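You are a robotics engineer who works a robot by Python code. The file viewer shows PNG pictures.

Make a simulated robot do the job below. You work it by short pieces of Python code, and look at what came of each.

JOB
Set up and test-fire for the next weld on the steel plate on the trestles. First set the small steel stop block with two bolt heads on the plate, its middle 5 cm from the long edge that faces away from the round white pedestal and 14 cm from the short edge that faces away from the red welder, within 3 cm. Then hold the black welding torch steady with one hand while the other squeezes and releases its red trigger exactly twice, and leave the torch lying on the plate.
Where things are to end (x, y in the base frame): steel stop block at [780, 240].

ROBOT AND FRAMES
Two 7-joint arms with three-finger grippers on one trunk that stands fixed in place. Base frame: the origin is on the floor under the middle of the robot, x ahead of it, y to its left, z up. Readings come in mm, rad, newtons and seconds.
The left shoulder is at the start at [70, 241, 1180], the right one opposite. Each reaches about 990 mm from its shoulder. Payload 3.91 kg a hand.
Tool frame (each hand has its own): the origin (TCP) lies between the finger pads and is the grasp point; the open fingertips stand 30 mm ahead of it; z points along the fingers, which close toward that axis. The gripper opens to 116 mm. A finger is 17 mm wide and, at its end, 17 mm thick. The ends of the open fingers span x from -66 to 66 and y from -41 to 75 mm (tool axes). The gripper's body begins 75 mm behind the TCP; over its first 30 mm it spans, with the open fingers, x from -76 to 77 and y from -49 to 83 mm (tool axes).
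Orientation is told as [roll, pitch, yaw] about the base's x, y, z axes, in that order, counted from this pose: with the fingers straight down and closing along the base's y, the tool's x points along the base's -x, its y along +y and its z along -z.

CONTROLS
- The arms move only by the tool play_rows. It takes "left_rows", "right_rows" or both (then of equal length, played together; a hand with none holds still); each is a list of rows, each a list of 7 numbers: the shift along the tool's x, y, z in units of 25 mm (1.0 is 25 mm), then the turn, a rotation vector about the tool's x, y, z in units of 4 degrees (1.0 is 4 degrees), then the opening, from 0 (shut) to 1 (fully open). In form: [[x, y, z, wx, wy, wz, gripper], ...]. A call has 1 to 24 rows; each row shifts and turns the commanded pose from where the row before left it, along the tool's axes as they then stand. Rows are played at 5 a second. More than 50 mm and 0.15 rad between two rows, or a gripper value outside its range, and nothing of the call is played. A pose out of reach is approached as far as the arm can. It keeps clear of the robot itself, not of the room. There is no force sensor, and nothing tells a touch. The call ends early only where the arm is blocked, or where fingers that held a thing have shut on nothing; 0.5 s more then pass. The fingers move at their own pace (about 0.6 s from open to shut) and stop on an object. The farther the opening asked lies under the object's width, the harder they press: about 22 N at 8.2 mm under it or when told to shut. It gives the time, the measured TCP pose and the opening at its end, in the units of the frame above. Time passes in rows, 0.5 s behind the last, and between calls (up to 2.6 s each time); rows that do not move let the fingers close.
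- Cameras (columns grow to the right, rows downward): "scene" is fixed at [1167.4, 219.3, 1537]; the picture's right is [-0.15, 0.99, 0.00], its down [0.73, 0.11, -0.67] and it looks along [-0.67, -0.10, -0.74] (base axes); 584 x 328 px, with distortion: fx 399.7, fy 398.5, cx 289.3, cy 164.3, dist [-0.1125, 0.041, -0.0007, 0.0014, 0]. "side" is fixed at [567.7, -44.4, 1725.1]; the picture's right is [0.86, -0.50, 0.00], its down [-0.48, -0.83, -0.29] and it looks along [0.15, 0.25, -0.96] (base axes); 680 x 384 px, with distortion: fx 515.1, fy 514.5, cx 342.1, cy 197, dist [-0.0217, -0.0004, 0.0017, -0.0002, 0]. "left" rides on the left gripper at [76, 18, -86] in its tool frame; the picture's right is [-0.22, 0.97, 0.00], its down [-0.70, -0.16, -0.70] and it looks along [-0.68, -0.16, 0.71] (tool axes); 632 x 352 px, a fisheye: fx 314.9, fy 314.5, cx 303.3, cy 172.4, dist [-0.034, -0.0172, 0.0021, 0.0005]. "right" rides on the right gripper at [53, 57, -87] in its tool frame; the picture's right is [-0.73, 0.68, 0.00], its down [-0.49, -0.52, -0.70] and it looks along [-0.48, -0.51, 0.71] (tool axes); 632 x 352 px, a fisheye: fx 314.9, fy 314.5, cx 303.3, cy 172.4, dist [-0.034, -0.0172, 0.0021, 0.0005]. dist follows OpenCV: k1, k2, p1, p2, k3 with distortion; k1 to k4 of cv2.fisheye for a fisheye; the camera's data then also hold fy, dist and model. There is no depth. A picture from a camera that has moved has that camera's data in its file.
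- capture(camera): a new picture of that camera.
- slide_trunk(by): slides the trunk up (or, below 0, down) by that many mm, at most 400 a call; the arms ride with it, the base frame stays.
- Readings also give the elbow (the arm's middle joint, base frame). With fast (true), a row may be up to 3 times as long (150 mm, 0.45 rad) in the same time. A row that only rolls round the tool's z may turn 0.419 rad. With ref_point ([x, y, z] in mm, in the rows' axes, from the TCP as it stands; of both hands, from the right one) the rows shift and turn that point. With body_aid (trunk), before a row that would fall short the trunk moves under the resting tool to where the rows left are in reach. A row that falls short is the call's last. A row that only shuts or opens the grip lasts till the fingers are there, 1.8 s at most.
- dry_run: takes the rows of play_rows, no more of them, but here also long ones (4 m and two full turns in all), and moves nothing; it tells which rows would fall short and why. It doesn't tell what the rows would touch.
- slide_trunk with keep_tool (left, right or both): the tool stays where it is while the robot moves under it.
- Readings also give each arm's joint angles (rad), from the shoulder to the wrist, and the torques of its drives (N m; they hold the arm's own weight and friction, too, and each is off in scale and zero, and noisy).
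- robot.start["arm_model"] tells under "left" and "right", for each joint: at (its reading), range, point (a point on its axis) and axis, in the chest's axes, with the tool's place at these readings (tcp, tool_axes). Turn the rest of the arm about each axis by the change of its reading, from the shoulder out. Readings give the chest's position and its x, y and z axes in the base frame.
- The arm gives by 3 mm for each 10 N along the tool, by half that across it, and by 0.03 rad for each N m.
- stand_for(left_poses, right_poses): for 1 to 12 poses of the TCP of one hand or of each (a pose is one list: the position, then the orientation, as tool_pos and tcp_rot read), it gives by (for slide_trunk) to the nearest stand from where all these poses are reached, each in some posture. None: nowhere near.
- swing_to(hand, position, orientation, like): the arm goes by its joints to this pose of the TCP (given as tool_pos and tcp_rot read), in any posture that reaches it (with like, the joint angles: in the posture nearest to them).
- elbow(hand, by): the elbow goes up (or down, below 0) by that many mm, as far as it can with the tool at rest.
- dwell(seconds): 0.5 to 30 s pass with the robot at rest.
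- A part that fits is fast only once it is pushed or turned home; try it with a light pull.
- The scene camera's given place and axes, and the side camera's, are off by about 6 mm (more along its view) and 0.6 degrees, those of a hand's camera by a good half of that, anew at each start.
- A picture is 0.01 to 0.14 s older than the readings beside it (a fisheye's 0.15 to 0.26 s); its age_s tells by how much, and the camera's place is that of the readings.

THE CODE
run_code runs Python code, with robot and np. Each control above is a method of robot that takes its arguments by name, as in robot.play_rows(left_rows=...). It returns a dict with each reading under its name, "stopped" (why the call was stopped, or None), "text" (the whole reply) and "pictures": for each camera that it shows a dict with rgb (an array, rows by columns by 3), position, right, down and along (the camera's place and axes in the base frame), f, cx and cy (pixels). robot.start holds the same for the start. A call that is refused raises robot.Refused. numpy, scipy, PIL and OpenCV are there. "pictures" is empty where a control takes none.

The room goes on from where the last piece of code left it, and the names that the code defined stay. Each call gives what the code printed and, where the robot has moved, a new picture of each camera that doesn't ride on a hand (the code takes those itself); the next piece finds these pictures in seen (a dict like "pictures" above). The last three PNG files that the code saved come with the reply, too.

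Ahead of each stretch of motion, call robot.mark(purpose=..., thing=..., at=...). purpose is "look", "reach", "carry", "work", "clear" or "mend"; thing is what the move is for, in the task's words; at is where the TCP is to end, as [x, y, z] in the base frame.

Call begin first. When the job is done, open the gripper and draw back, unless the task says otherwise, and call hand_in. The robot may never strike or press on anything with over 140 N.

Request:
begin()

```text
The code runs in /workdir/runs/start0.
clock: 0.0
left_tool_pos: [607.4, 370.1, 1068.1]
left_tcp_rot: [0.001, 0.002, 0.002]
left_opening: 116.0
left_joint angles: [2.667, 0.229, -0.112, 1.663, 0.133, -1.148, 0.208]
left_joint torques: [20.53, -6.58, 4.2, -7.04, 0.03, -0.42, -0.06]
left_elbow: [264.3, 329.5, 1483.8]
right_tool_pos: [579.7, -121.9, 1108.4]
right_tcp_rot: [0.001, 0.001, -0.002]
right_opening: 116.0
right_joint angles: [2.436, 0.482, 0.833, 1.731, 1.85, 1.527, -2.737]
right_joint torques: [21.13, -2.82, 7.76, -7.12, 0.17, 0.04, -0.03]
right_elbow: [304.3, -388.8, 1425.6]
trunk travel left (down, up): [-717.0, 123.0]
chest position: [4.7, -0.4, 1179.7]
chest axes: [[1.0, 0.0, -0.0036], [0.0, 1.0, 0.0003], [0.0036, -0.0003, 1.0]]
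at 0 s; pictures: scene, side
```

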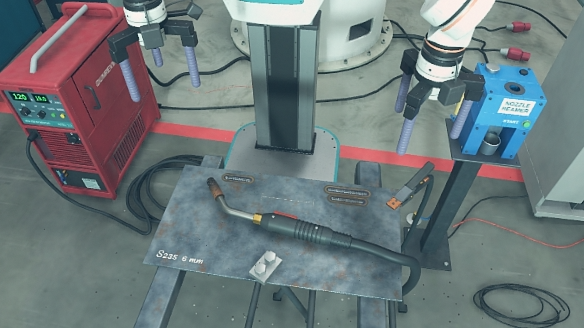

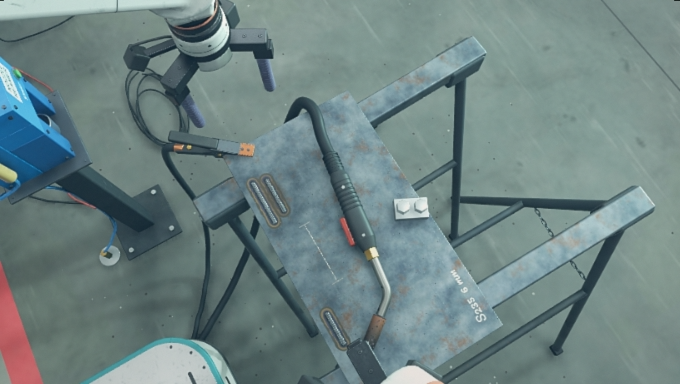

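```python
import cv2, json
from PIL import Image
S=robot.start
print(S.keys())
for k,v in S.items():
    if k not in('pictures','text'): print(k,v)
for c,p in S['pictures'].items():
    print(c,{k:(v if k!='rgb' else v.shape) for k,v in p.items()})
def save(name,rgb,box=None,s=2):
    im=Image.fromarray(np.asarray(rgb).astype(np.uint8))
    if box: im=im.crop(box)
    im=im.resize((int(im.width*s),int(im.height*s)),Image.BICUBIC); im.save(name)
L0=robot.capture(camera='left'); R0=robot.capture(camera='right')
print(L0['text'])
print({k:v for k,v in L0['pictures']['left'].items() if k!='rgb'})
save('a.png',L0['pictures']['left']['rgb']); save('b.png',R0['pictures']['right']['rgb'])
save('c.png',S['pictures']['side']['rgb'],(200,70,520,384),4)
```

```text
dict_keys(['stopped', 'text', 'clock', 'left_tool_pos', 'left_tcp_rot', 'left_opening', 'left_joint angles', 'left_joint torques', 'left_elbow', 'right_tool_pos', 'right_tcp_rot', 'right_opening', 'right_joint angles', 'right_joint torques', 'right_elbow', 'trunk travel left (down, up)', 'chest position', 'chest axes', 'pictures', 'arm_model'])
stopped None
clock 0.0
left_tool_pos [607.4, 370.1, 1068.1]
left_tcp_rot [0.001, 0.002, 0.002]
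left_opening 116.0
left_joint angles [2.667, 0.229, -0.112, 1.663, 0.133, -1.148, 0.208]
left_joint torques [20.53, -6.58, 4.2, -7.04, 0.03, -0.42, -0.06]
left_elbow [264.3, 329.5, 1483.8]
right_tool_pos [579.7, -121.9, 1108.4]
right_tcp_rot [0.001, 0.001, -0.002]
right_opening 116.0
right_joint angles [2.436, 0.482, 0.833, 1.731, 1.85, 1.527, -2.737]
right_joint torques [21.13, -2.82, 7.76, -7.12, 0.17, 0.04, -0.03]
right_elbow [304.3, -388.8, 1425.6]
trunk travel left (down, up) [-717.0, 123.0]
chest position [4.7, -0.4, 1179.7]
chest axes [[1.0, 0.0, -0.0036], [0.0, 1.0, 0.0003], [0.0036, -0.0003, 1.0]]
arm_model {'left': {'at': [2.66721, 0.22916, -0.11153, 1.66382, 0.13212, -1.14912, 0.20857], 'range': [[-1.15192, 2.96706], [-0.40143, 2.56563], [-2.56563, 2.56563], [0.03491, 2.51327], [-2.86234, 2.86234], [-2.86234, 2.86234], [-3.00197, 3.00197]], 'point': [[65.8, 165.4, 0.5], [65.8, 241.4, 0.4], [114.8, 266.6, 96.8], [257.7, 329.0, 306.2], [378.2, 347.5, 264.1], [598.0, 370.5, 117.7], [598.4, 370.5, 62.7]], 'axis': [[0.0, -1.0, 0.0003], [-0.8912, 0.0001, 0.4536], [-0.4417, -0.2274, -0.8678], [-0.2016, 0.9678, -0.151], [-0.8294, -0.0866, 0.5519], [-0.1823, -0.847, 0.4993], [-0.0062, 0.0003, 1.0]], 'slides': [False, False, False, False, False, False, False], 'tcp': [599.4, 370.4, -107.3], 'tool_axes': [[-1.0, -0.0001, -0.0062], [-0.0001, 1.0, -0.0003], [0.0062, -0.0003, -1.0]]}, 'right': {'at': [2.43648, 0.48171, 0.83182, 1.73189, 1.84987, 1.52664, -2.73737], 'range': [[-1.15192, 2.96706], [-0.40143, 2.56563], [-2.56563, 2.56563], [0.03491, 2.51327], [-2.86234, 2.86234], [-2.86234, 2.86234], [-3.00197, 3.00197]], 'point': [[65.8, -164.7, 0.6], [65.8, -240.6, 0.6], [129.3, -292.0, 75.8], [301.4, -390.7, 245.5], [402.7, -312.2, 231.5], [570.9, -121.1, 157.3], [571.2, -121.2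, 102.3]], 'axis': [[0.0, -1.0, 0.0003], [0.7638, -0.0002, -0.6454], [0.572, -0.4631, 0.6771], [-0.3632, 0.5971, 0.7152], [0.6342, 0.7208, -0.2797], [-0.3376, 0.796, -0.5025], [0.0061, -0.0003, -1.0]], 'slides': [False, False, False, False, False, False, False], 'tcp': [572.3, -121.2, -67.6], 'tool_axes': [[-1.0, 0.0, -0.0061], [0.0, 1.0, -0.0003], [0.0061, -0.0003, -1.0]]}}
scene {'position': array([1167.4,  219.3, 1537. ]), 'right': array([-0.1526,  0.9883,  0.    ]), 'down': array([ 0.7295,  0.1126, -0.6747]), 'along': array([-0.6668, -0.103 , -0.7381]), 'f': 399.7, 'cx': 289.3, 'cy': 164.3, 'fy': 398.5, 'dist': array([-0.1125,  0.041 , -0.0007,  0.0014,  0.    ]), 'model': 'radial', 'age_s': 0.089, 'rgb': (328, 584, 3)}
right {'position': array([ 528.2,  -64.5, 1195. ]), 'right': array([ 0.7325,  0.6808, -0.0013]), 'down': array([ 0.4877, -0.5233,  0.6988]), 'along': array([ 0.475 , -0.5125, -0.7154]), 'f': 314.9, 'cx': 303.3, 'cy': 172.4, 'fy': 314.5, 'dist': array([-0.034 , -0.0172,  0.0021,  0.0005]), 'model': 'fisheye', 'age_s': 0.216, 'rgb': (352, 632, 3)}
left {'position': array([ 529.1,  386.5, 1155.5]), 'right': array([0.2253, 0.9743, 0.0012]), 'down': array([ 0.6968, -0.162 ,  0.6987]), 'along': array([ 0.681 , -0.1566, -0.7154]), 'f': 314.9, 'cx': 303.3, 'cy': 172.4, 'fy': 314.5, 'dist': array([-0.034 , -0.0172,  0.0021,  0.0005]), 'model': 'fisheye', 'age_s': 0.201, 'rgb': (352, 632, 3)}
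side {'position': array([ 567.7,  -44.4, 1725.1]), 'right': array([ 0.8639, -0.5036,  0.    ]), 'down': array([-0.4822, -0.8272, -0.2886]), 'along': array([ 0.1453,  0.2493, -0.9574]), 'f': 515.1, 'cx': 342.1, 'cy': 197.0, 'fy': 514.5, 'dist': array([-0.0217, -0.0004,  0.0017, -0.0002,  0.    ]), 'model': 'radial', 'age_s': 0.108, 'rgb': (384, 680, 3)}
taken
{'position': array([ 529.1,  386.5, 1155.5]), 'right': array([0.2253, 0.9743, 0.0012]), 'down': array([ 0.6968, -0.162 ,  0.6987]), 'along': array([ 0.681 , -0.1566, -0.7154]), 'f': 314.9, 'cx': 303.3, 'cy': 172.4, 'fy': 314.5, 'dist': array([-0.034 , -0.0172,  0.0021,  0.0005]), 'model': 'fisheye', 'age_s': 0.201}
at 0 s; pictures: a.png, b.png, c.png
```

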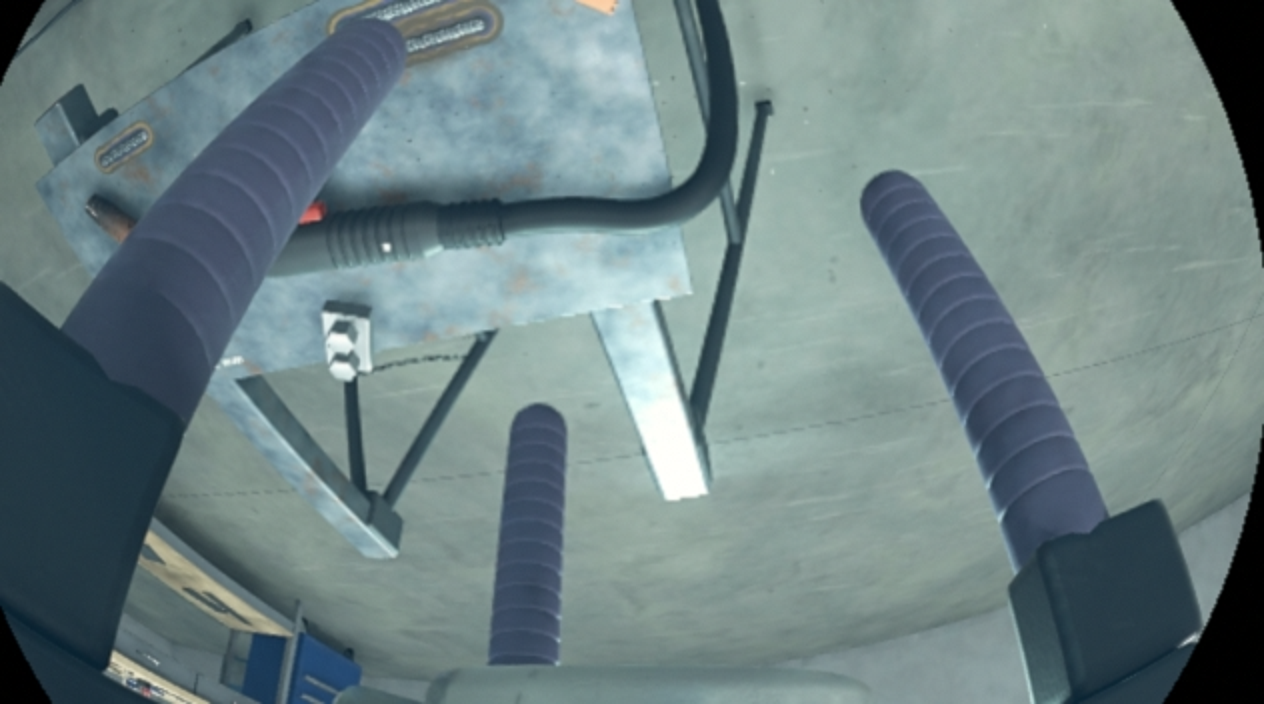

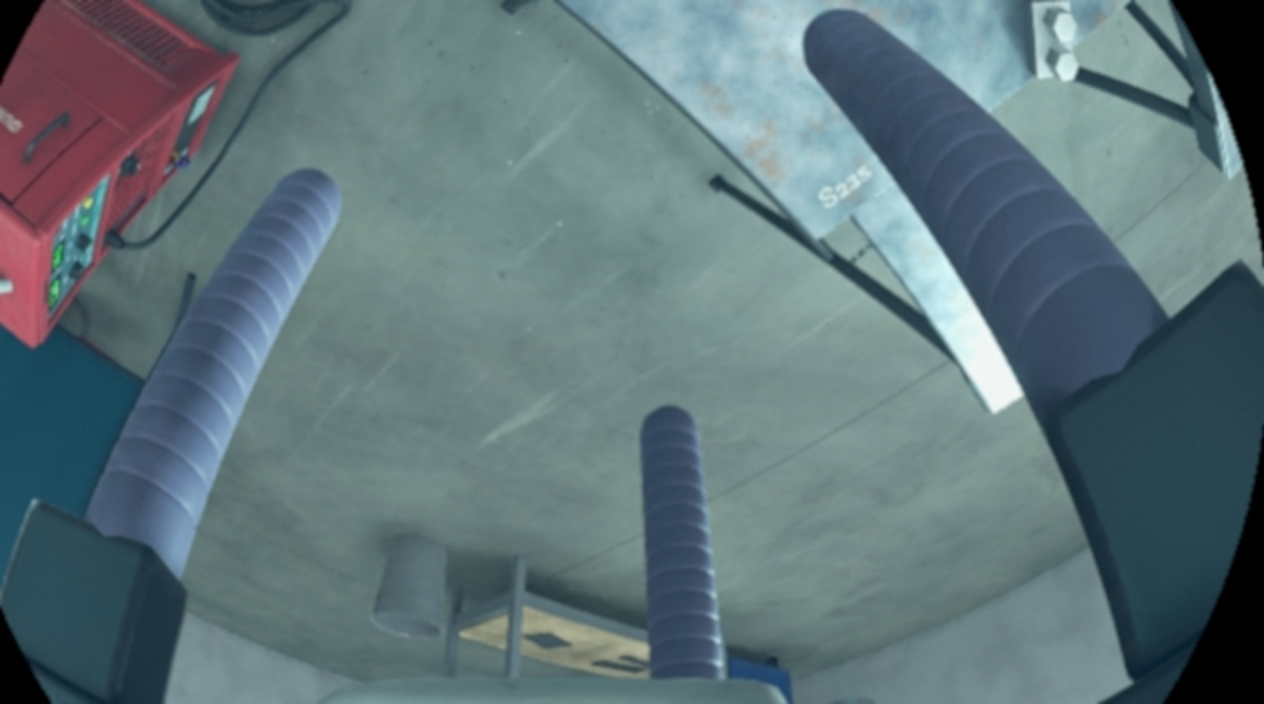

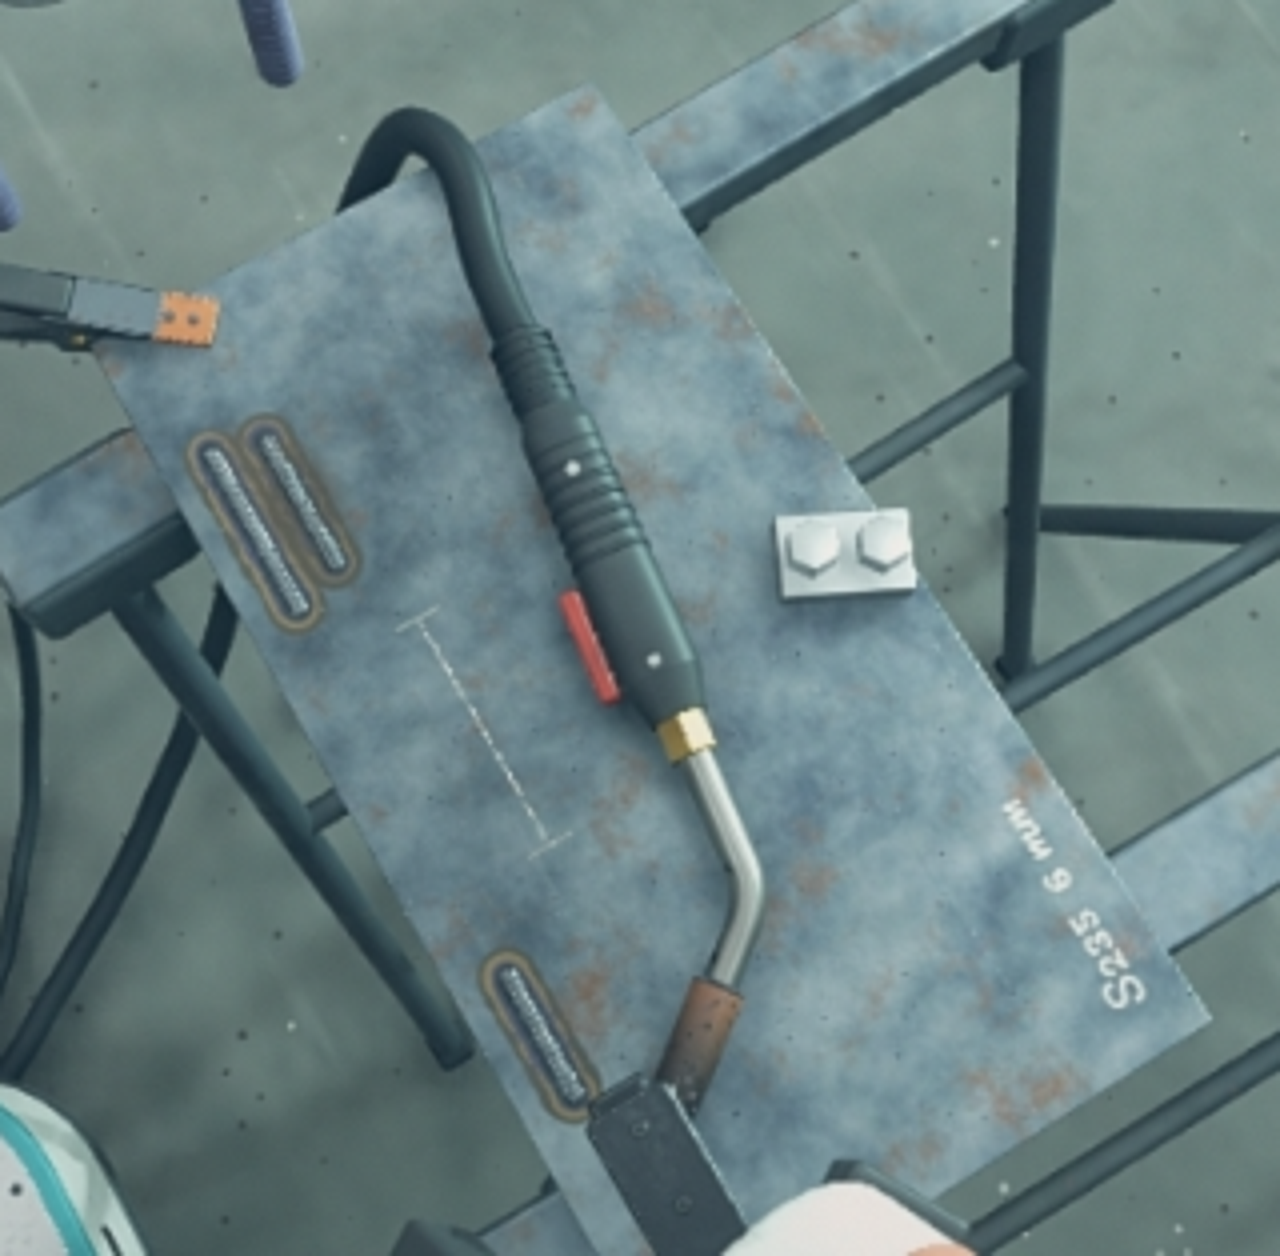

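```python
save('a.png',S['pictures']['scene']['rgb'],(130,150,450,320),5)
save('b.png',S['pictures']['scene']['rgb'],(235,195,355,295),12)
save('c.png',S['pictures']['side']['rgb'],(320,160,440,270),12)
```

```text
at 0 s; pictures: a.png, b.png, c.png
```

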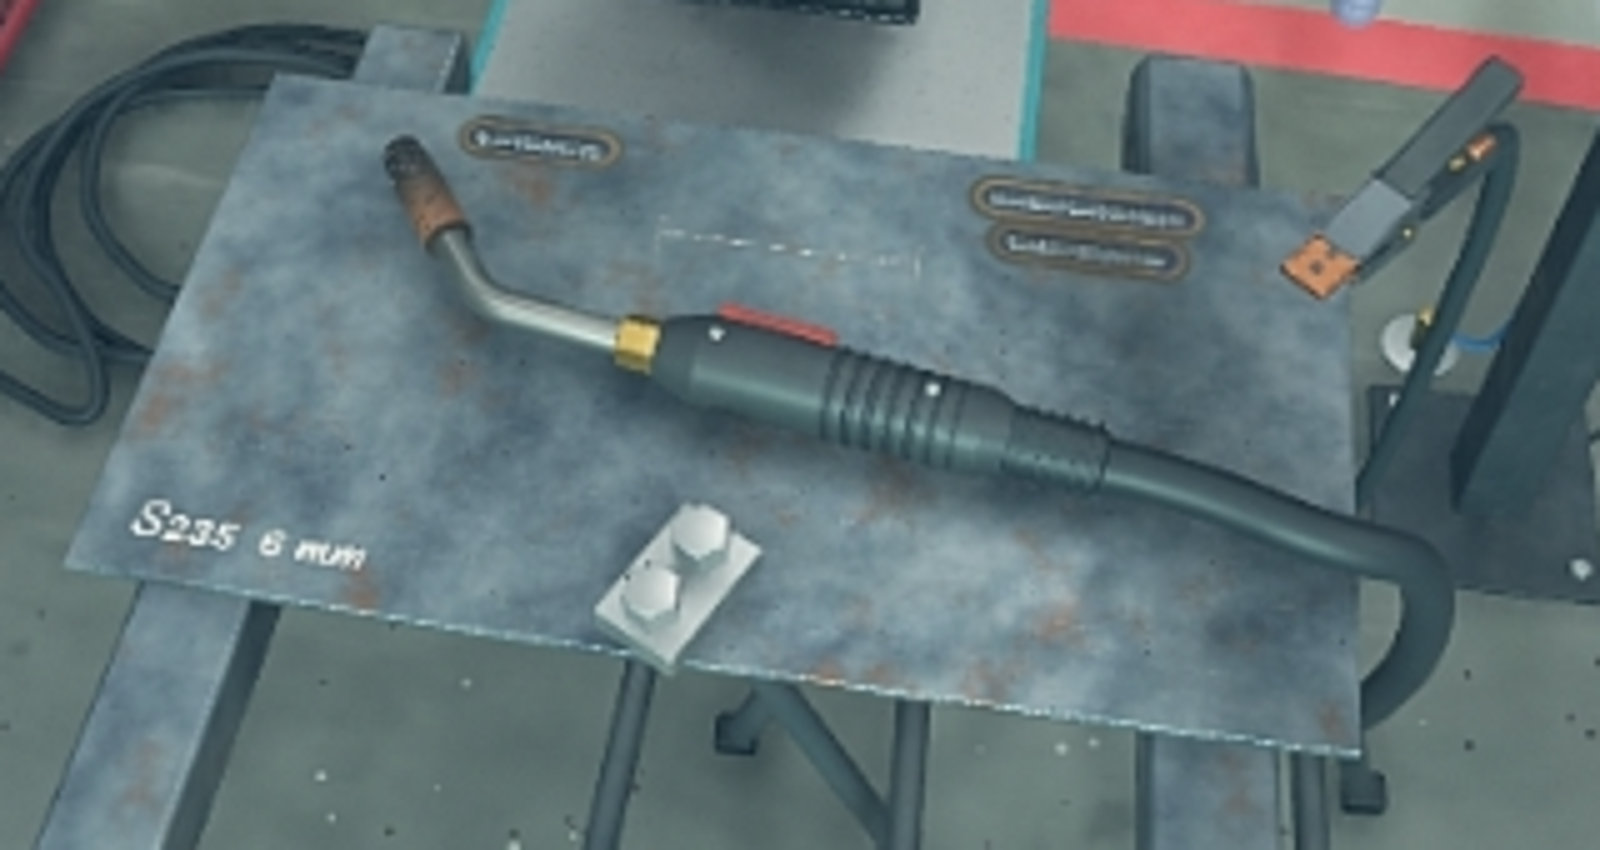

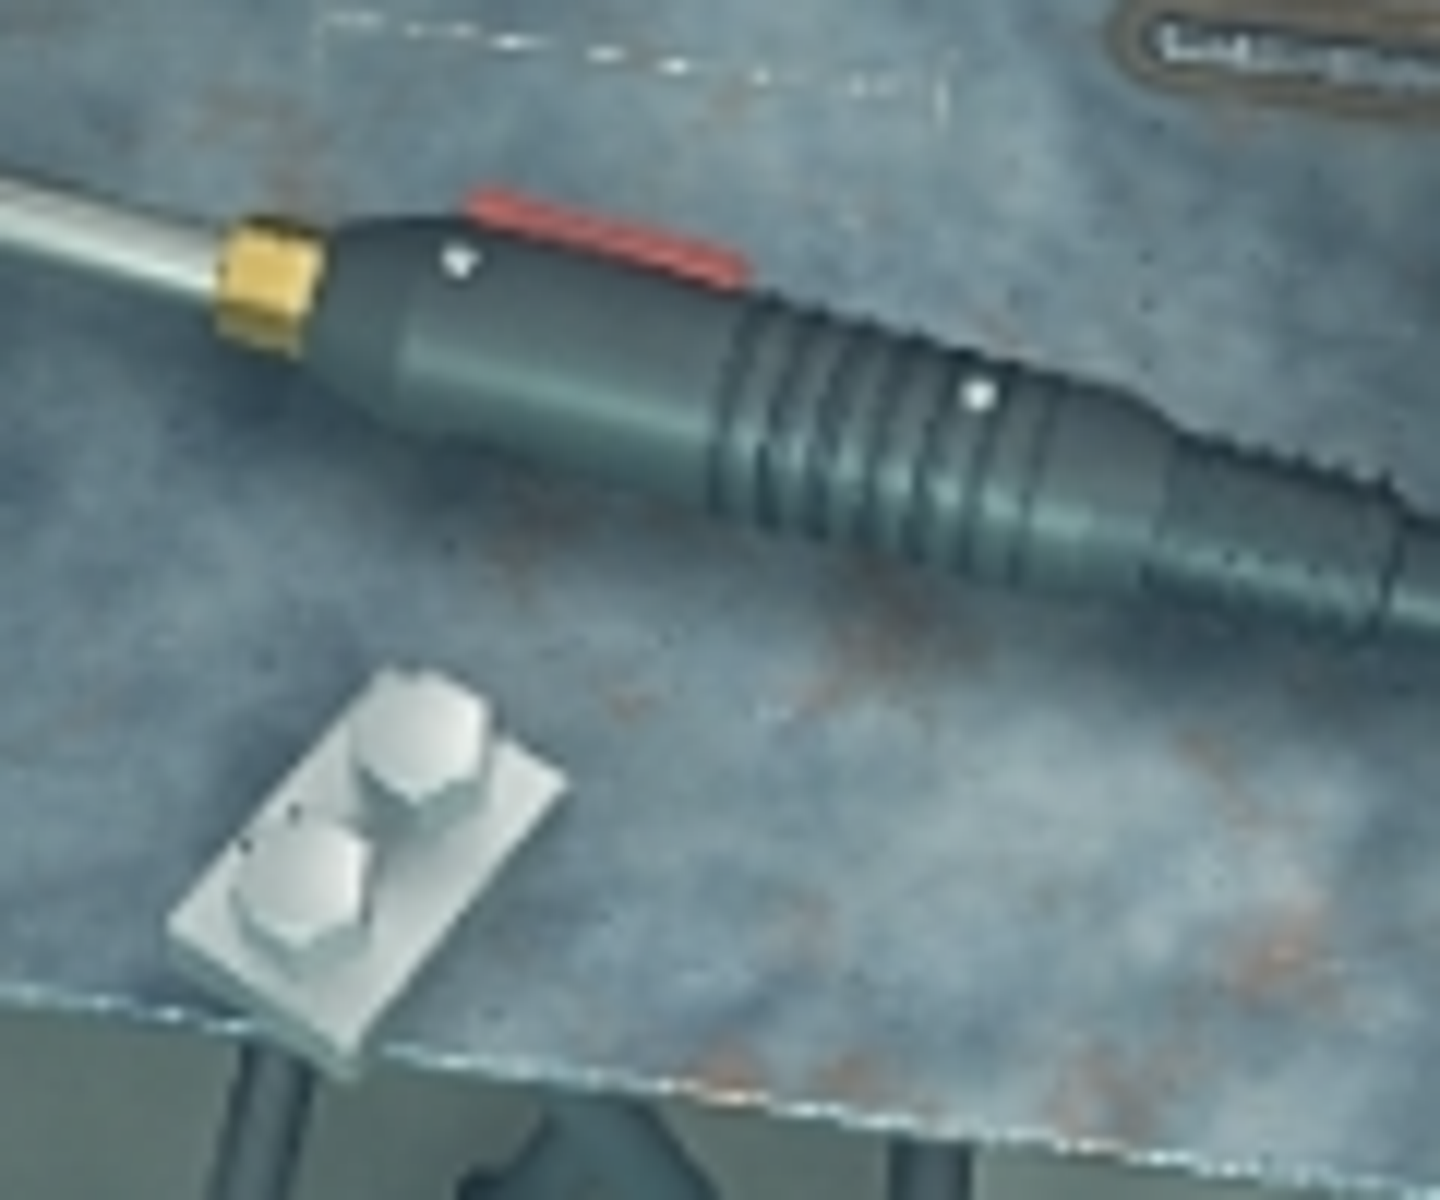

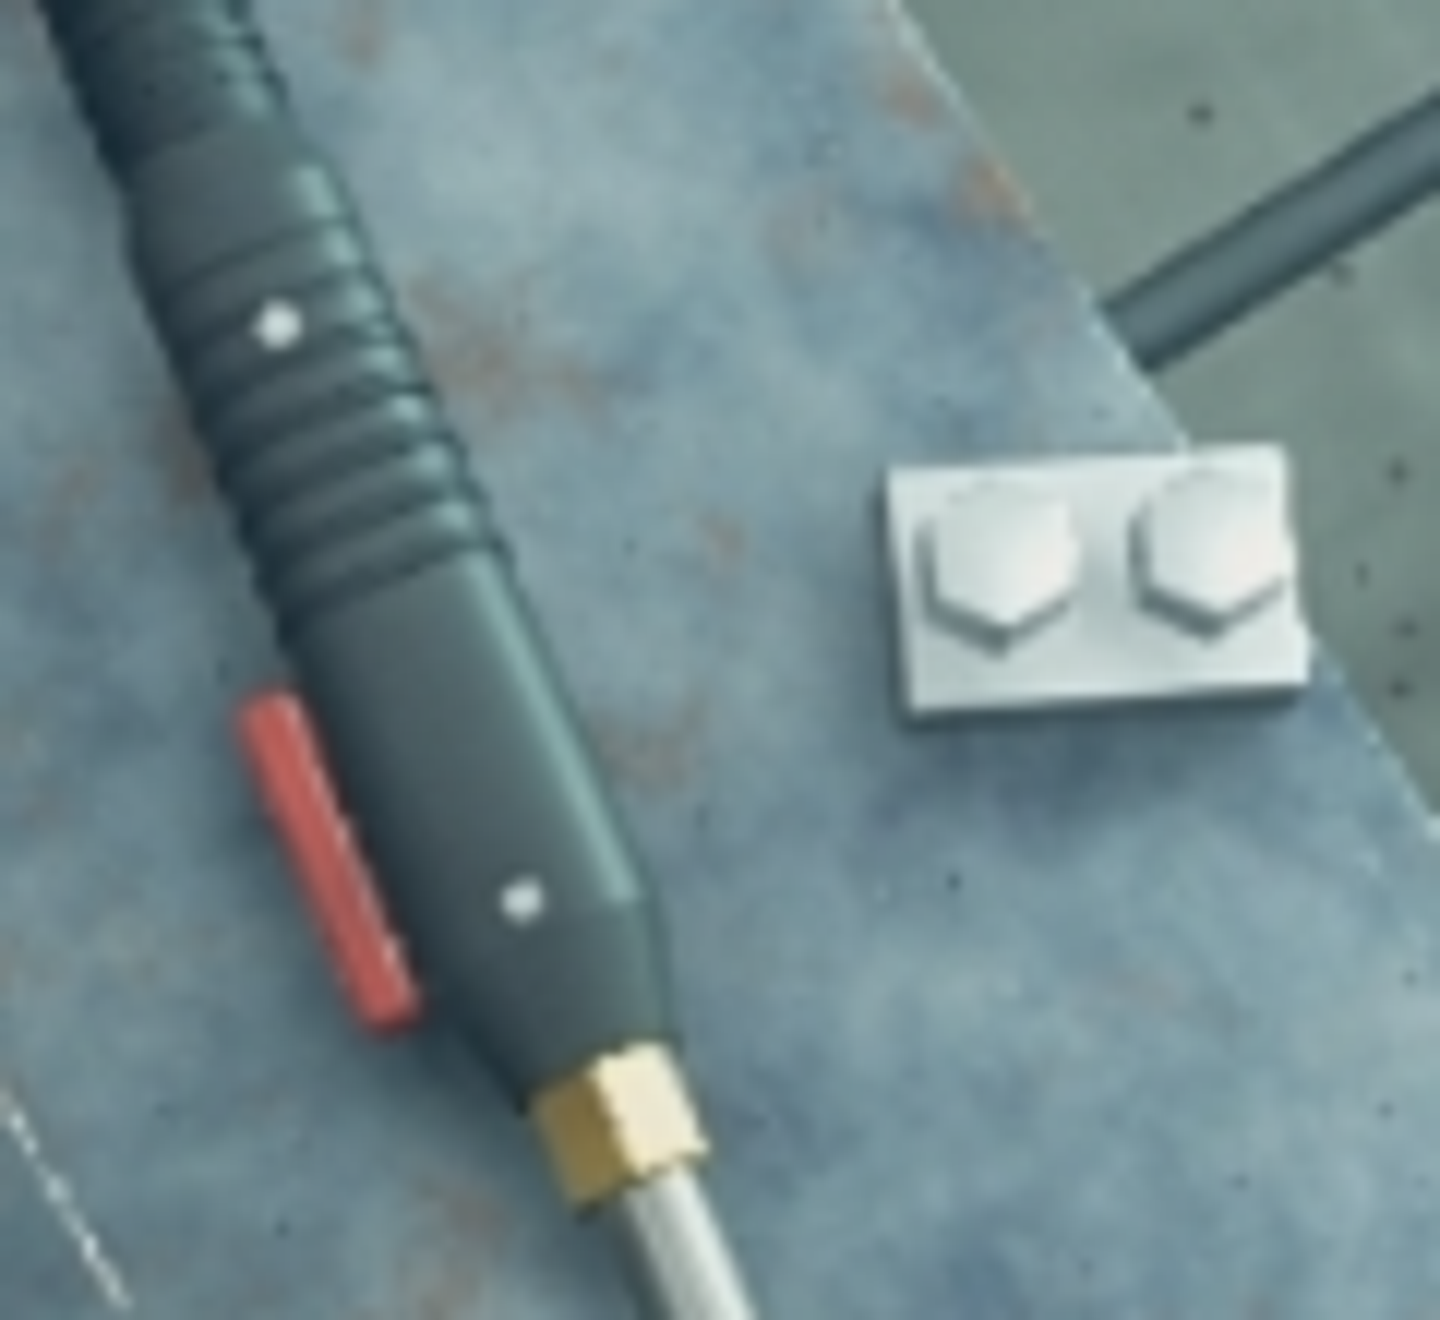

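```python
from scipy.spatial.transform import Rotation as Rot
from scipy.optimize import least_squares
np.set_printoptions(precision=3,suppress=True,linewidth=160)
def KK(p): return np.array([[p['f'],0,p['cx']],[0,p['fy'],p['cy']],[0,0,1.]])
def RC(p):
    M=np.array([p['right'],p['down'],p['along']],float).T
    u,_,vt=np.linalg.svd(M); return u@vt
def ray(p,uv):
    uv=np.array(uv,float).reshape(1,1,2)
    if p['model']=='fisheye': n=cv2.fisheye.undistortPoints(uv,KK(p),np.array(p['dist'],float))
    else: n=cv2.undistortPoints(uv,KK(p),np.array(p['dist'],float))
    d=RC(p)@np.array([n[0,0,0],n[0,0,1],1.]); return np.array(p['position'],float),d/np.linalg.norm(d)
def proj(p,X):
    X=np.atleast_2d(np.array(X,float)); c=((X-np.array(p['position']))@RC(p)).reshape(-1,1,3).copy()
    if p['model']=='fisheye': uv,_=cv2.fisheye.projectPoints(c,np.zeros(3),np.zeros(3),KK(p),np.array(p['dist'],float))
    else: uv,_=cv2.projectPoints(c,np.zeros(3),np.zeros(3),KK(p),np.array(p['dist'],float))
    return uv.reshape(-1,2)
def tri(obs):
    A=np.zeros((3,3));b=np.zeros(3);rs=[ray(p,uv) for p,uv in obs]
    for o,d in rs:
        M=np.eye(3)-np.outer(d,d);A+=M;b+=M@o
    X=np.linalg.solve(A,b)
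    return X,np.array([np.linalg.norm(np.cross(X-o,d)) for o,d in rs])
def onz(p,uv,z):
    o,d=ray(p,uv); return o+d*(z-o[2])/d[2]
def px(U,V,x0=0,y0=0,s=2): return (x0+U/s-.5,y0+V/s-.5)
sc=S['pictures']['scene']; sd=S['pictures']['side']; l0=L0['pictures']['left']; r0=R0['pictures']['right']
A=lambda u,v:(sc,px(u,v,130,150,5)); B=lambda u,v:(sc,px(u,v,235,195,12))
C=lambda u,v:(sd,px(u,v,320,160,12)); D=lambda u,v:(sd,px(u,v,200,70,4))
E=lambda u,v:(l0,px(u,v)); F=lambda u,v:(r0,px(u,v))
pts={'cornerFL':[A(1360,755),D(593,84),E(691,293)],
'cornerFR':[A(65,567),D(1211,1018),F(816,240)],
'cornerNR':[A(277,74),E(37,183)],
'screw1':[B(458,261),C(521,901)],
'screw2':[B(978,393),C(277,325),E(387,247)],
'bolt1':[B(420,735),C(1003,550),E(342,331),F(1064,24)],
'bolt2':[B(301,879),C(1215,540),E(344,366),F(1066,66)],
'blkA':[B(568,780),C(889,468)],
'blkB':[B(345,1050),C(1283,445)],
'blkC':[B(168,922),C(1307,680)],
'trig1':[B(478,200),C(390,1015)],
'trig2':[B(745,270),C(268,700)],
'nut':[B(272,275),C(620,1120)],
'chalk1':[A(660,232),D(549,845)],
'chalk2':[A(919,266),D(418,620)],
}
for k,o in pts.items():
    print(k,*tri(o), tri(o[:2])[0])
```

```text
cornerFL [826.35  381.927 805.353] [2.426 2.558 2.201] [827.459 381.533 808.906]
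cornerFR [ 827.814 -144.5    805.907] [5.139 3.726 4.539] [ 828.855 -141.132  809.648]
cornerNR [ 549.273 -138.933  806.74 ] [1.543 1.543] [ 549.273 -138.933  806.74 ]
screw1 [696.919 109.041 847.508] [2.408 2.408] [696.919 109.041 847.508]
screw2 [709.777 202.7   845.423] [1.873 2.577 1.15 ] [710.774 202.152 848.299]
bolt1 [785.091 119.052 830.893] [4.623 5.355 6.223 3.977] [787.025 119.275 842.332]
bolt2 [814.699 103.955 833.261] [4.426 3.542 3.568 4.026] [815.278 104.987 841.384]
blkA [782.876 142.364 826.164] [2.504 2.504] [782.876 142.364 826.164]
blkB [836.483 115.222 826.362] [2.495 2.495] [836.483 115.222 826.362]
blkC [819.206  82.425 826.987] [2.651 2.651] [819.206  82.425 826.987]
trig1 [673.462 107.25  832.805] [3.12 3.12] [673.462 107.25  832.805]
trig2 [682.016 157.128 833.922] [2.938 2.938] [682.016 157.128 833.922]
nut [694.962  75.402 833.309] [1.618 1.618] [694.962  75.402 833.309]
chalk1 [619.445  67.344 810.27 ] [2.68 2.68] [619.445  67.344 810.27 ]
chalk2 [619.236 186.936 808.007] [2.945 2.945] [619.236 186.936 808.007]
at 0 s; pictures: none, as the robot has not moved
```

```python
save('a.png',sd['rgb'],(110,0,300,140),8)
save('b.png',sc['rgb'],(370,0,520,165),8)
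save('c.png',sc['rgb'],(90,0,220,115),10)
```

```text
at 0 s; pictures: a.png, b.png, c.png
```

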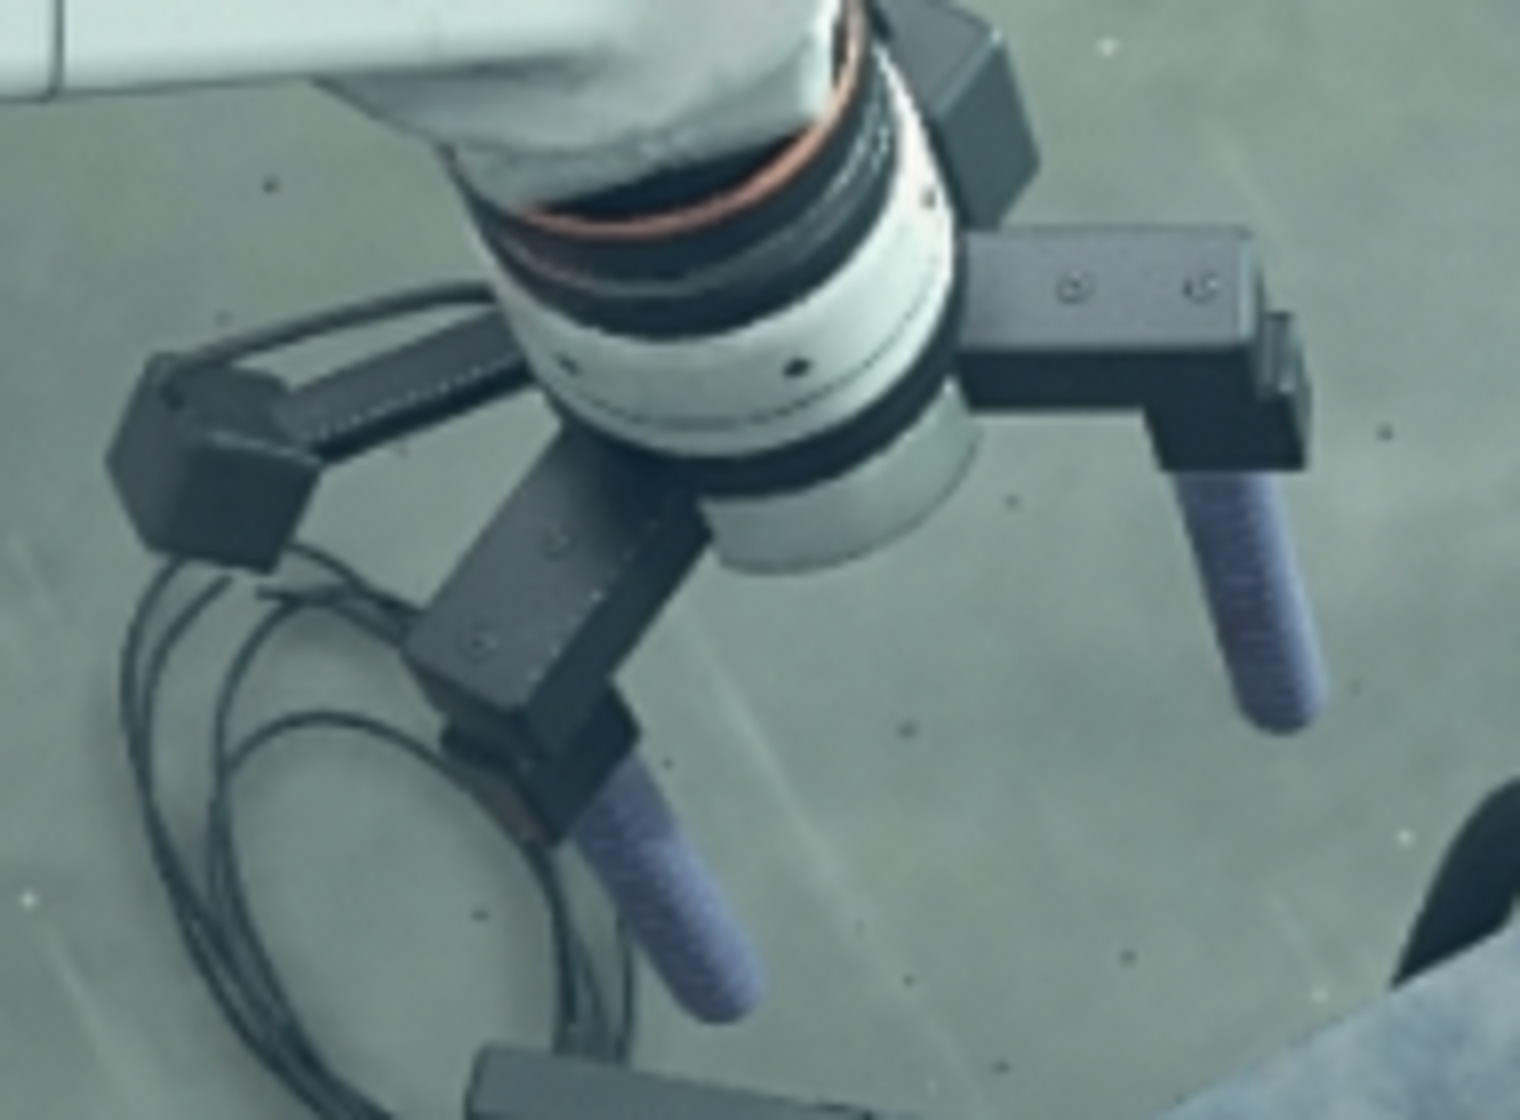

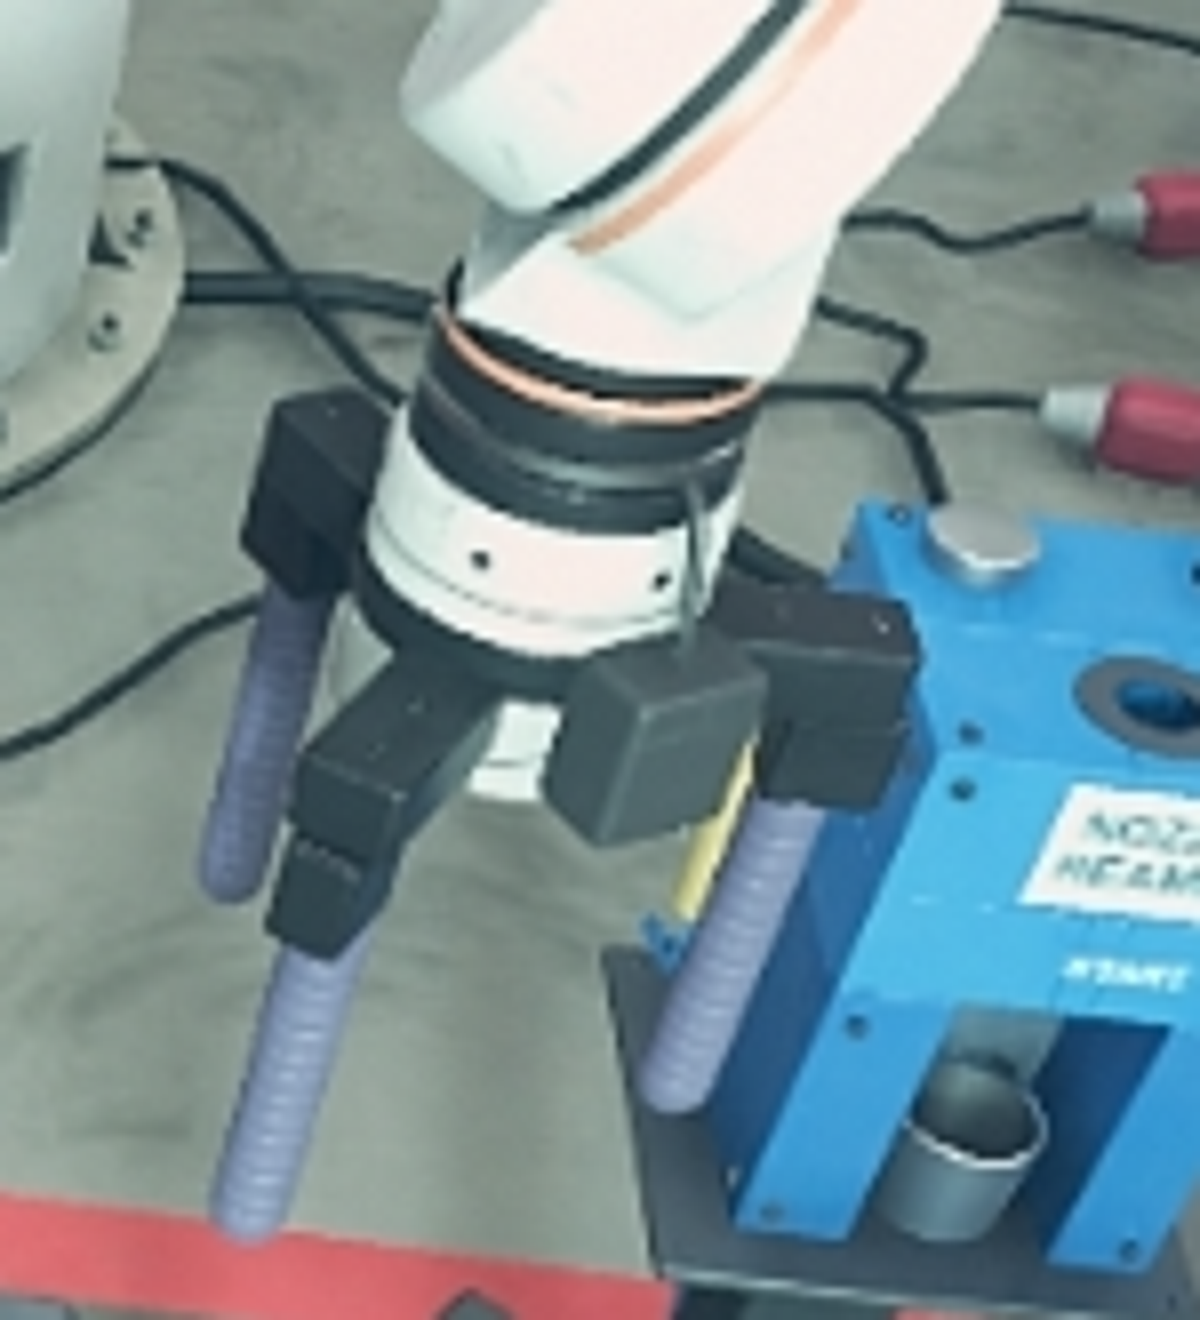

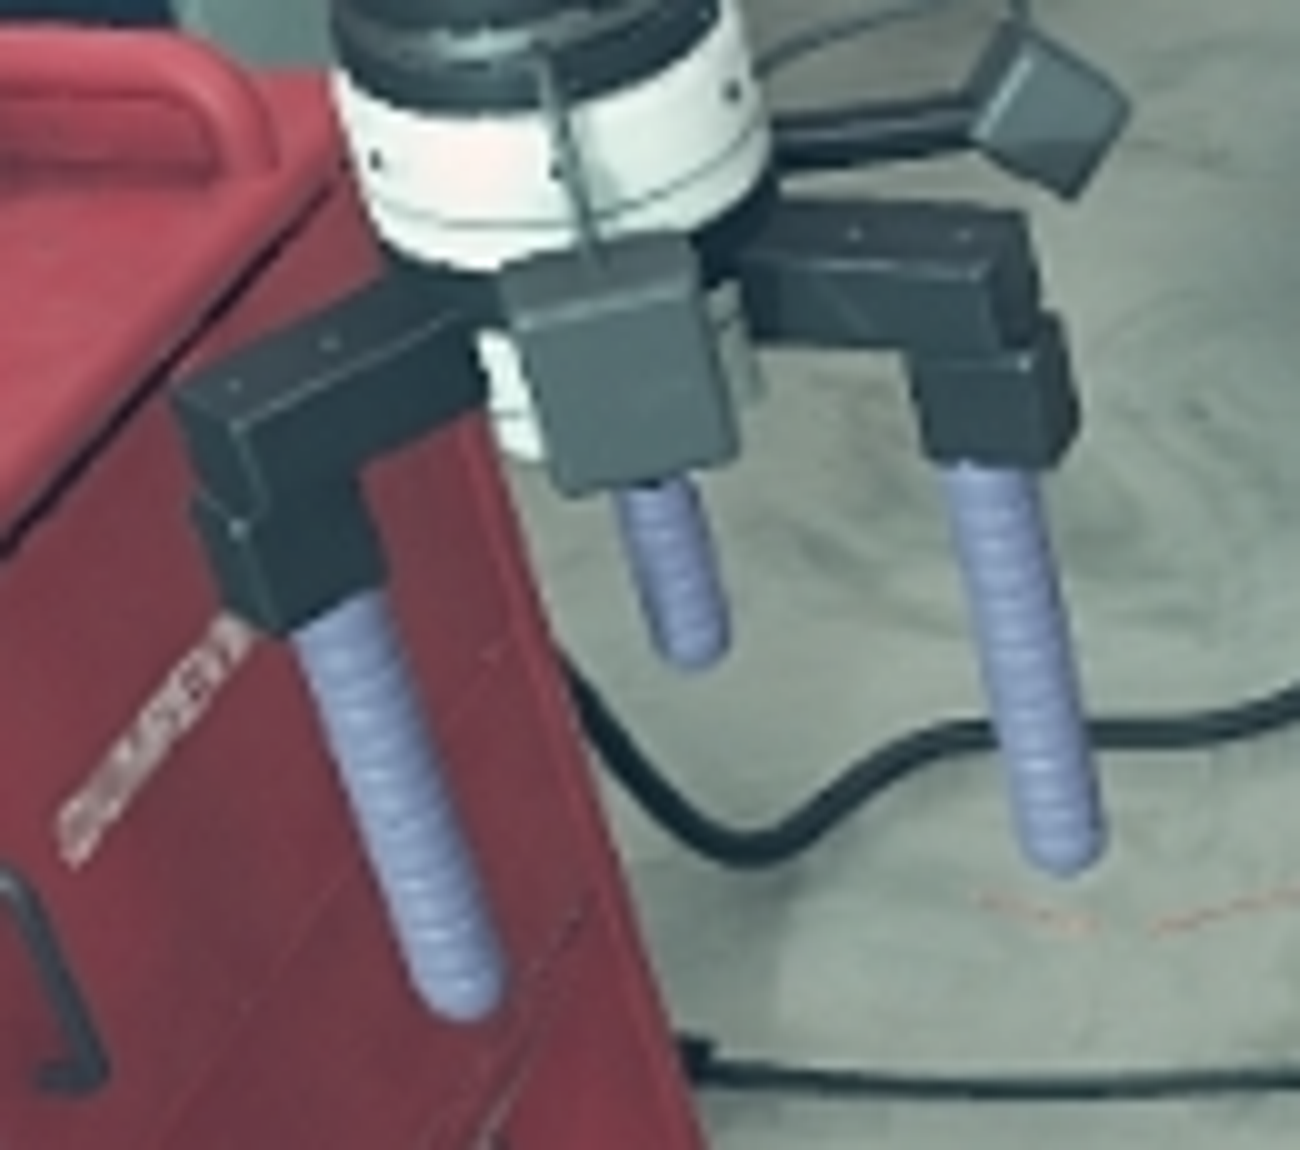

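```python
R0m=np.diag([-1.,1,-1])
def rotm(rpy): return Rot.from_euler('xyz',rpy).as_matrix()@R0m
def rpy(R): return Rot.from_matrix(R@R0m.T).as_euler('xyz')
def pose(r,h): return np.array(r[h+'_tool_pos'],float),rotm(r[h+'_tcp_rot'])
def tipsT(op,z=21.5):
    r=op/2+8.5
    return np.array([[0,r,z],[r*.866,-r/2,z],[-r*.866,-r/2,z]])
pL,RL=pose(S,'left'); pR,RR=pose(S,'right')
tl=pL+tipsT(116)@RL.T; tr=pR+tipsT(116)@RR.T
G=lambda u,v:(sd,px(u,v,110,0,8)); H=lambda u,v:(sc,px(u,v,370,0,8)); I=lambda u,v:(sc,px(u,v,90,0,10))
known=[(tl[1],G(716,980)),(tl[2],G(1282,690)),(tl[0],H(676,1078)),(tl[1],H(231,871)),(tl[2],H(249,1207)),
(tr[0],I(1063,836)),(tr[1],I(692,636)),(tr[2],I(461,980)),
(tl[0],E(894,203)),(tl[1],E(365,57)),(tl[2],E(539,430)),
(tr[0],F(845,50)),(tr[1],F(308,202)),(tr[2],F(668,432))]
for X,(p,uv) in known: print(proj(p,X)[0]-uv)
for nm,o in {'cam2L':[H(660,730),G(945,110)]}.items():
    X,e=tri(o); print(nm,(X-pL)@RL,e)
def in_tool_z(p,uv,P,R,z):
    o,d=ray(p,uv); o=(o-P)@R; d=d@R; return o+d*(z-o[2])/d[2]
print('cam1L',in_tool_z(*G(212,463),pL,RL,-97))
print('cam1R',in_tool_z(*I(1045,112),pR,RR,-97))
print('cam2R',in_tool_z(*I(622,362),pR,RR,-97))
for uv in [(1250,230),(1250,347),(405,655),(520,712)]: print('rail',in_tool_z(*G(*uv),pL,RL,-75))
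```

```text
[-0.507 -1.606]
[-0.787 -1.343]
[0.702 0.729]
[0.325 0.724]
[0.442 1.059]
[-1.934 -0.488]
[-2.049 -0.892]
[-2.485 -0.702]
[8.227 3.593]
[ 1.88  -0.947]
[3.316 4.15 ]
[ 3.122 -3.895]
[-3.223 -0.261]
[2.072 1.238]
cam2L [ -41.629   17.887 -101.764] [3.032 3.032]
cam1L [ 84.805  17.883 -97.   ]
cam1R [ 56.295  68.308 -97.   ]
cam2R [-37.572  26.257 -97.   ]
rail [-78.718 -11.696 -75.   ]
rail [-68.331 -31.418 -75.   ]
rail [ 73.94  -13.204 -75.   ]
rail [ 62.404 -31.806 -75.   ]
at 0 s; pictures: none, as the robot has not moved
```

```python
sc['name']='scene';sd['name']='side';l0['name']='left';r0['name']='right'
CAL={n:np.zeros(6) for n in('scene','side','left','right')}
def fix(p,cal=None):
    c=(cal or CAL)[p['name']]; R=RC(p); q=dict(p)
    q['position']=np.array(p['position'])+R@c[:3]
    R2=R@Rot.from_rotvec(np.radians(c[3:])).as_matrix()
    q['right'],q['down'],q['along']=R2.T; return q
def bundle(pts,known,plane=()):
    names=list(CAL); keys=list(pts)
    x0=np.concatenate([np.concatenate([CAL[n] for n in names])]+[tri(pts[k])[0] for k in keys]+[[806.]])
    def res(x):
        cal={n:x[6*i:6*i+6] for i,n in enumerate(names)}; r=[]; cache={}
        def fx(p):
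            if id(p) not in cache: cache[id(p)]=fix(p,cal)
            return cache[id(p)]
        for n in names:
            s=np.array([4,4,6,.4,.4,.4])*(1 if n in('scene','side') else .6); r.append(cal[n]/s)
        for X,(p,uv) in known: r.append((proj(fx(p),X)[0]-uv)/(.6 if p['model']!='fisheye' else 1.5))
        for i,k in enumerate(keys):
            X=x[24+3*i:27+3*i]
            for p,uv in pts[k]: r.append((proj(fx(p),X)[0]-uv)/(.4 if p['model']!='fisheye' else .8))
            if k in plane: r.append([(X[2]-x[-1])/.2])
        return np.concatenate(r)
    o=least_squares(res,x0,loss='soft_l1',f_scale=2)
    for i,n in enumerate(names): CAL[n]=o.x[6*i:6*i+6]
    cov=np.linalg.inv(o.jac.T@o.jac); sg=np.sqrt(np.diag(cov))
    P={k:o.x[24+3*i:27+3*i] for i,k in enumerate(keys)}
    print('cost',o.cost,len(o.fun),'plane',o.x[-1],sg[-1]); print(CAL)
    for i,k in enumerate(keys): print(k,P[k],sg[24+3*i:27+3*i])
    return P
plane=['cornerFL','cornerFR','cornerNR','chalk1','chalk2']
P=bundle(pts,known,plane)
save('a.png',l0['rgb'],(120,80,300,200),8)
save('b.png',r0['rgb'],(490,0,570,60),12)
save('c.png',sd['rgb'],(290,110,380,220),12)
```

```text
cost 22.98723613741258 131 plane 804.3032091192922 1.4464253687653188
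{'scene': array([ 0.683, -0.098, -7.831, -0.119, -0.199,  0.199]), 'side': array([ 0.353, -0.009, -3.356,  0.005, -0.142,  0.458]), 'left': array([ 2.624,  1.297, -4.226, -0.328, -0.135,  0.006]), 'right': array([ 0.002,  0.287, -3.264,  0.043,  0.135, -0.103])}
cornerFL [829.524 382.958 804.297] [1.024 0.936 1.449]
cornerFR [ 828.481 -145.788  804.279] [1.19  1.239 1.452]
cornerNR [ 548.52  -145.89   804.327] [1.679 1.58  1.457]
screw1 [696.263 108.248 842.971] [0.945 0.779 1.839]
screw2 [711.039 202.193 844.839] [0.858 0.702 1.49 ]
bolt1 [786.618 118.626 834.202] [0.945 0.844 1.682]
bolt2 [815.636 103.758 834.877] [0.901 0.822 1.543]
blkA [783.169 141.599 820.568] [0.959 0.821 1.903]
blkB [837.225 113.922 820.214] [0.979 0.88  1.919]
blkC [819.62   80.762 820.982] [0.985 0.894 1.914]
trig1 [672.615 106.403 828.152] [0.992 0.806 1.96 ]
trig2 [681.478 156.823 829.293] [0.967 0.788 1.933]
nut [694.055  74.496 828.488] [1.037 0.904 1.993]
chalk1 [617.675  66.465 804.323] [1.075 0.867 1.458]
chalk2 [618.446 187.08  804.29 ] [1.026 0.805 1.457]
at 0 s; pictures: a.png, b.png, c.png
```

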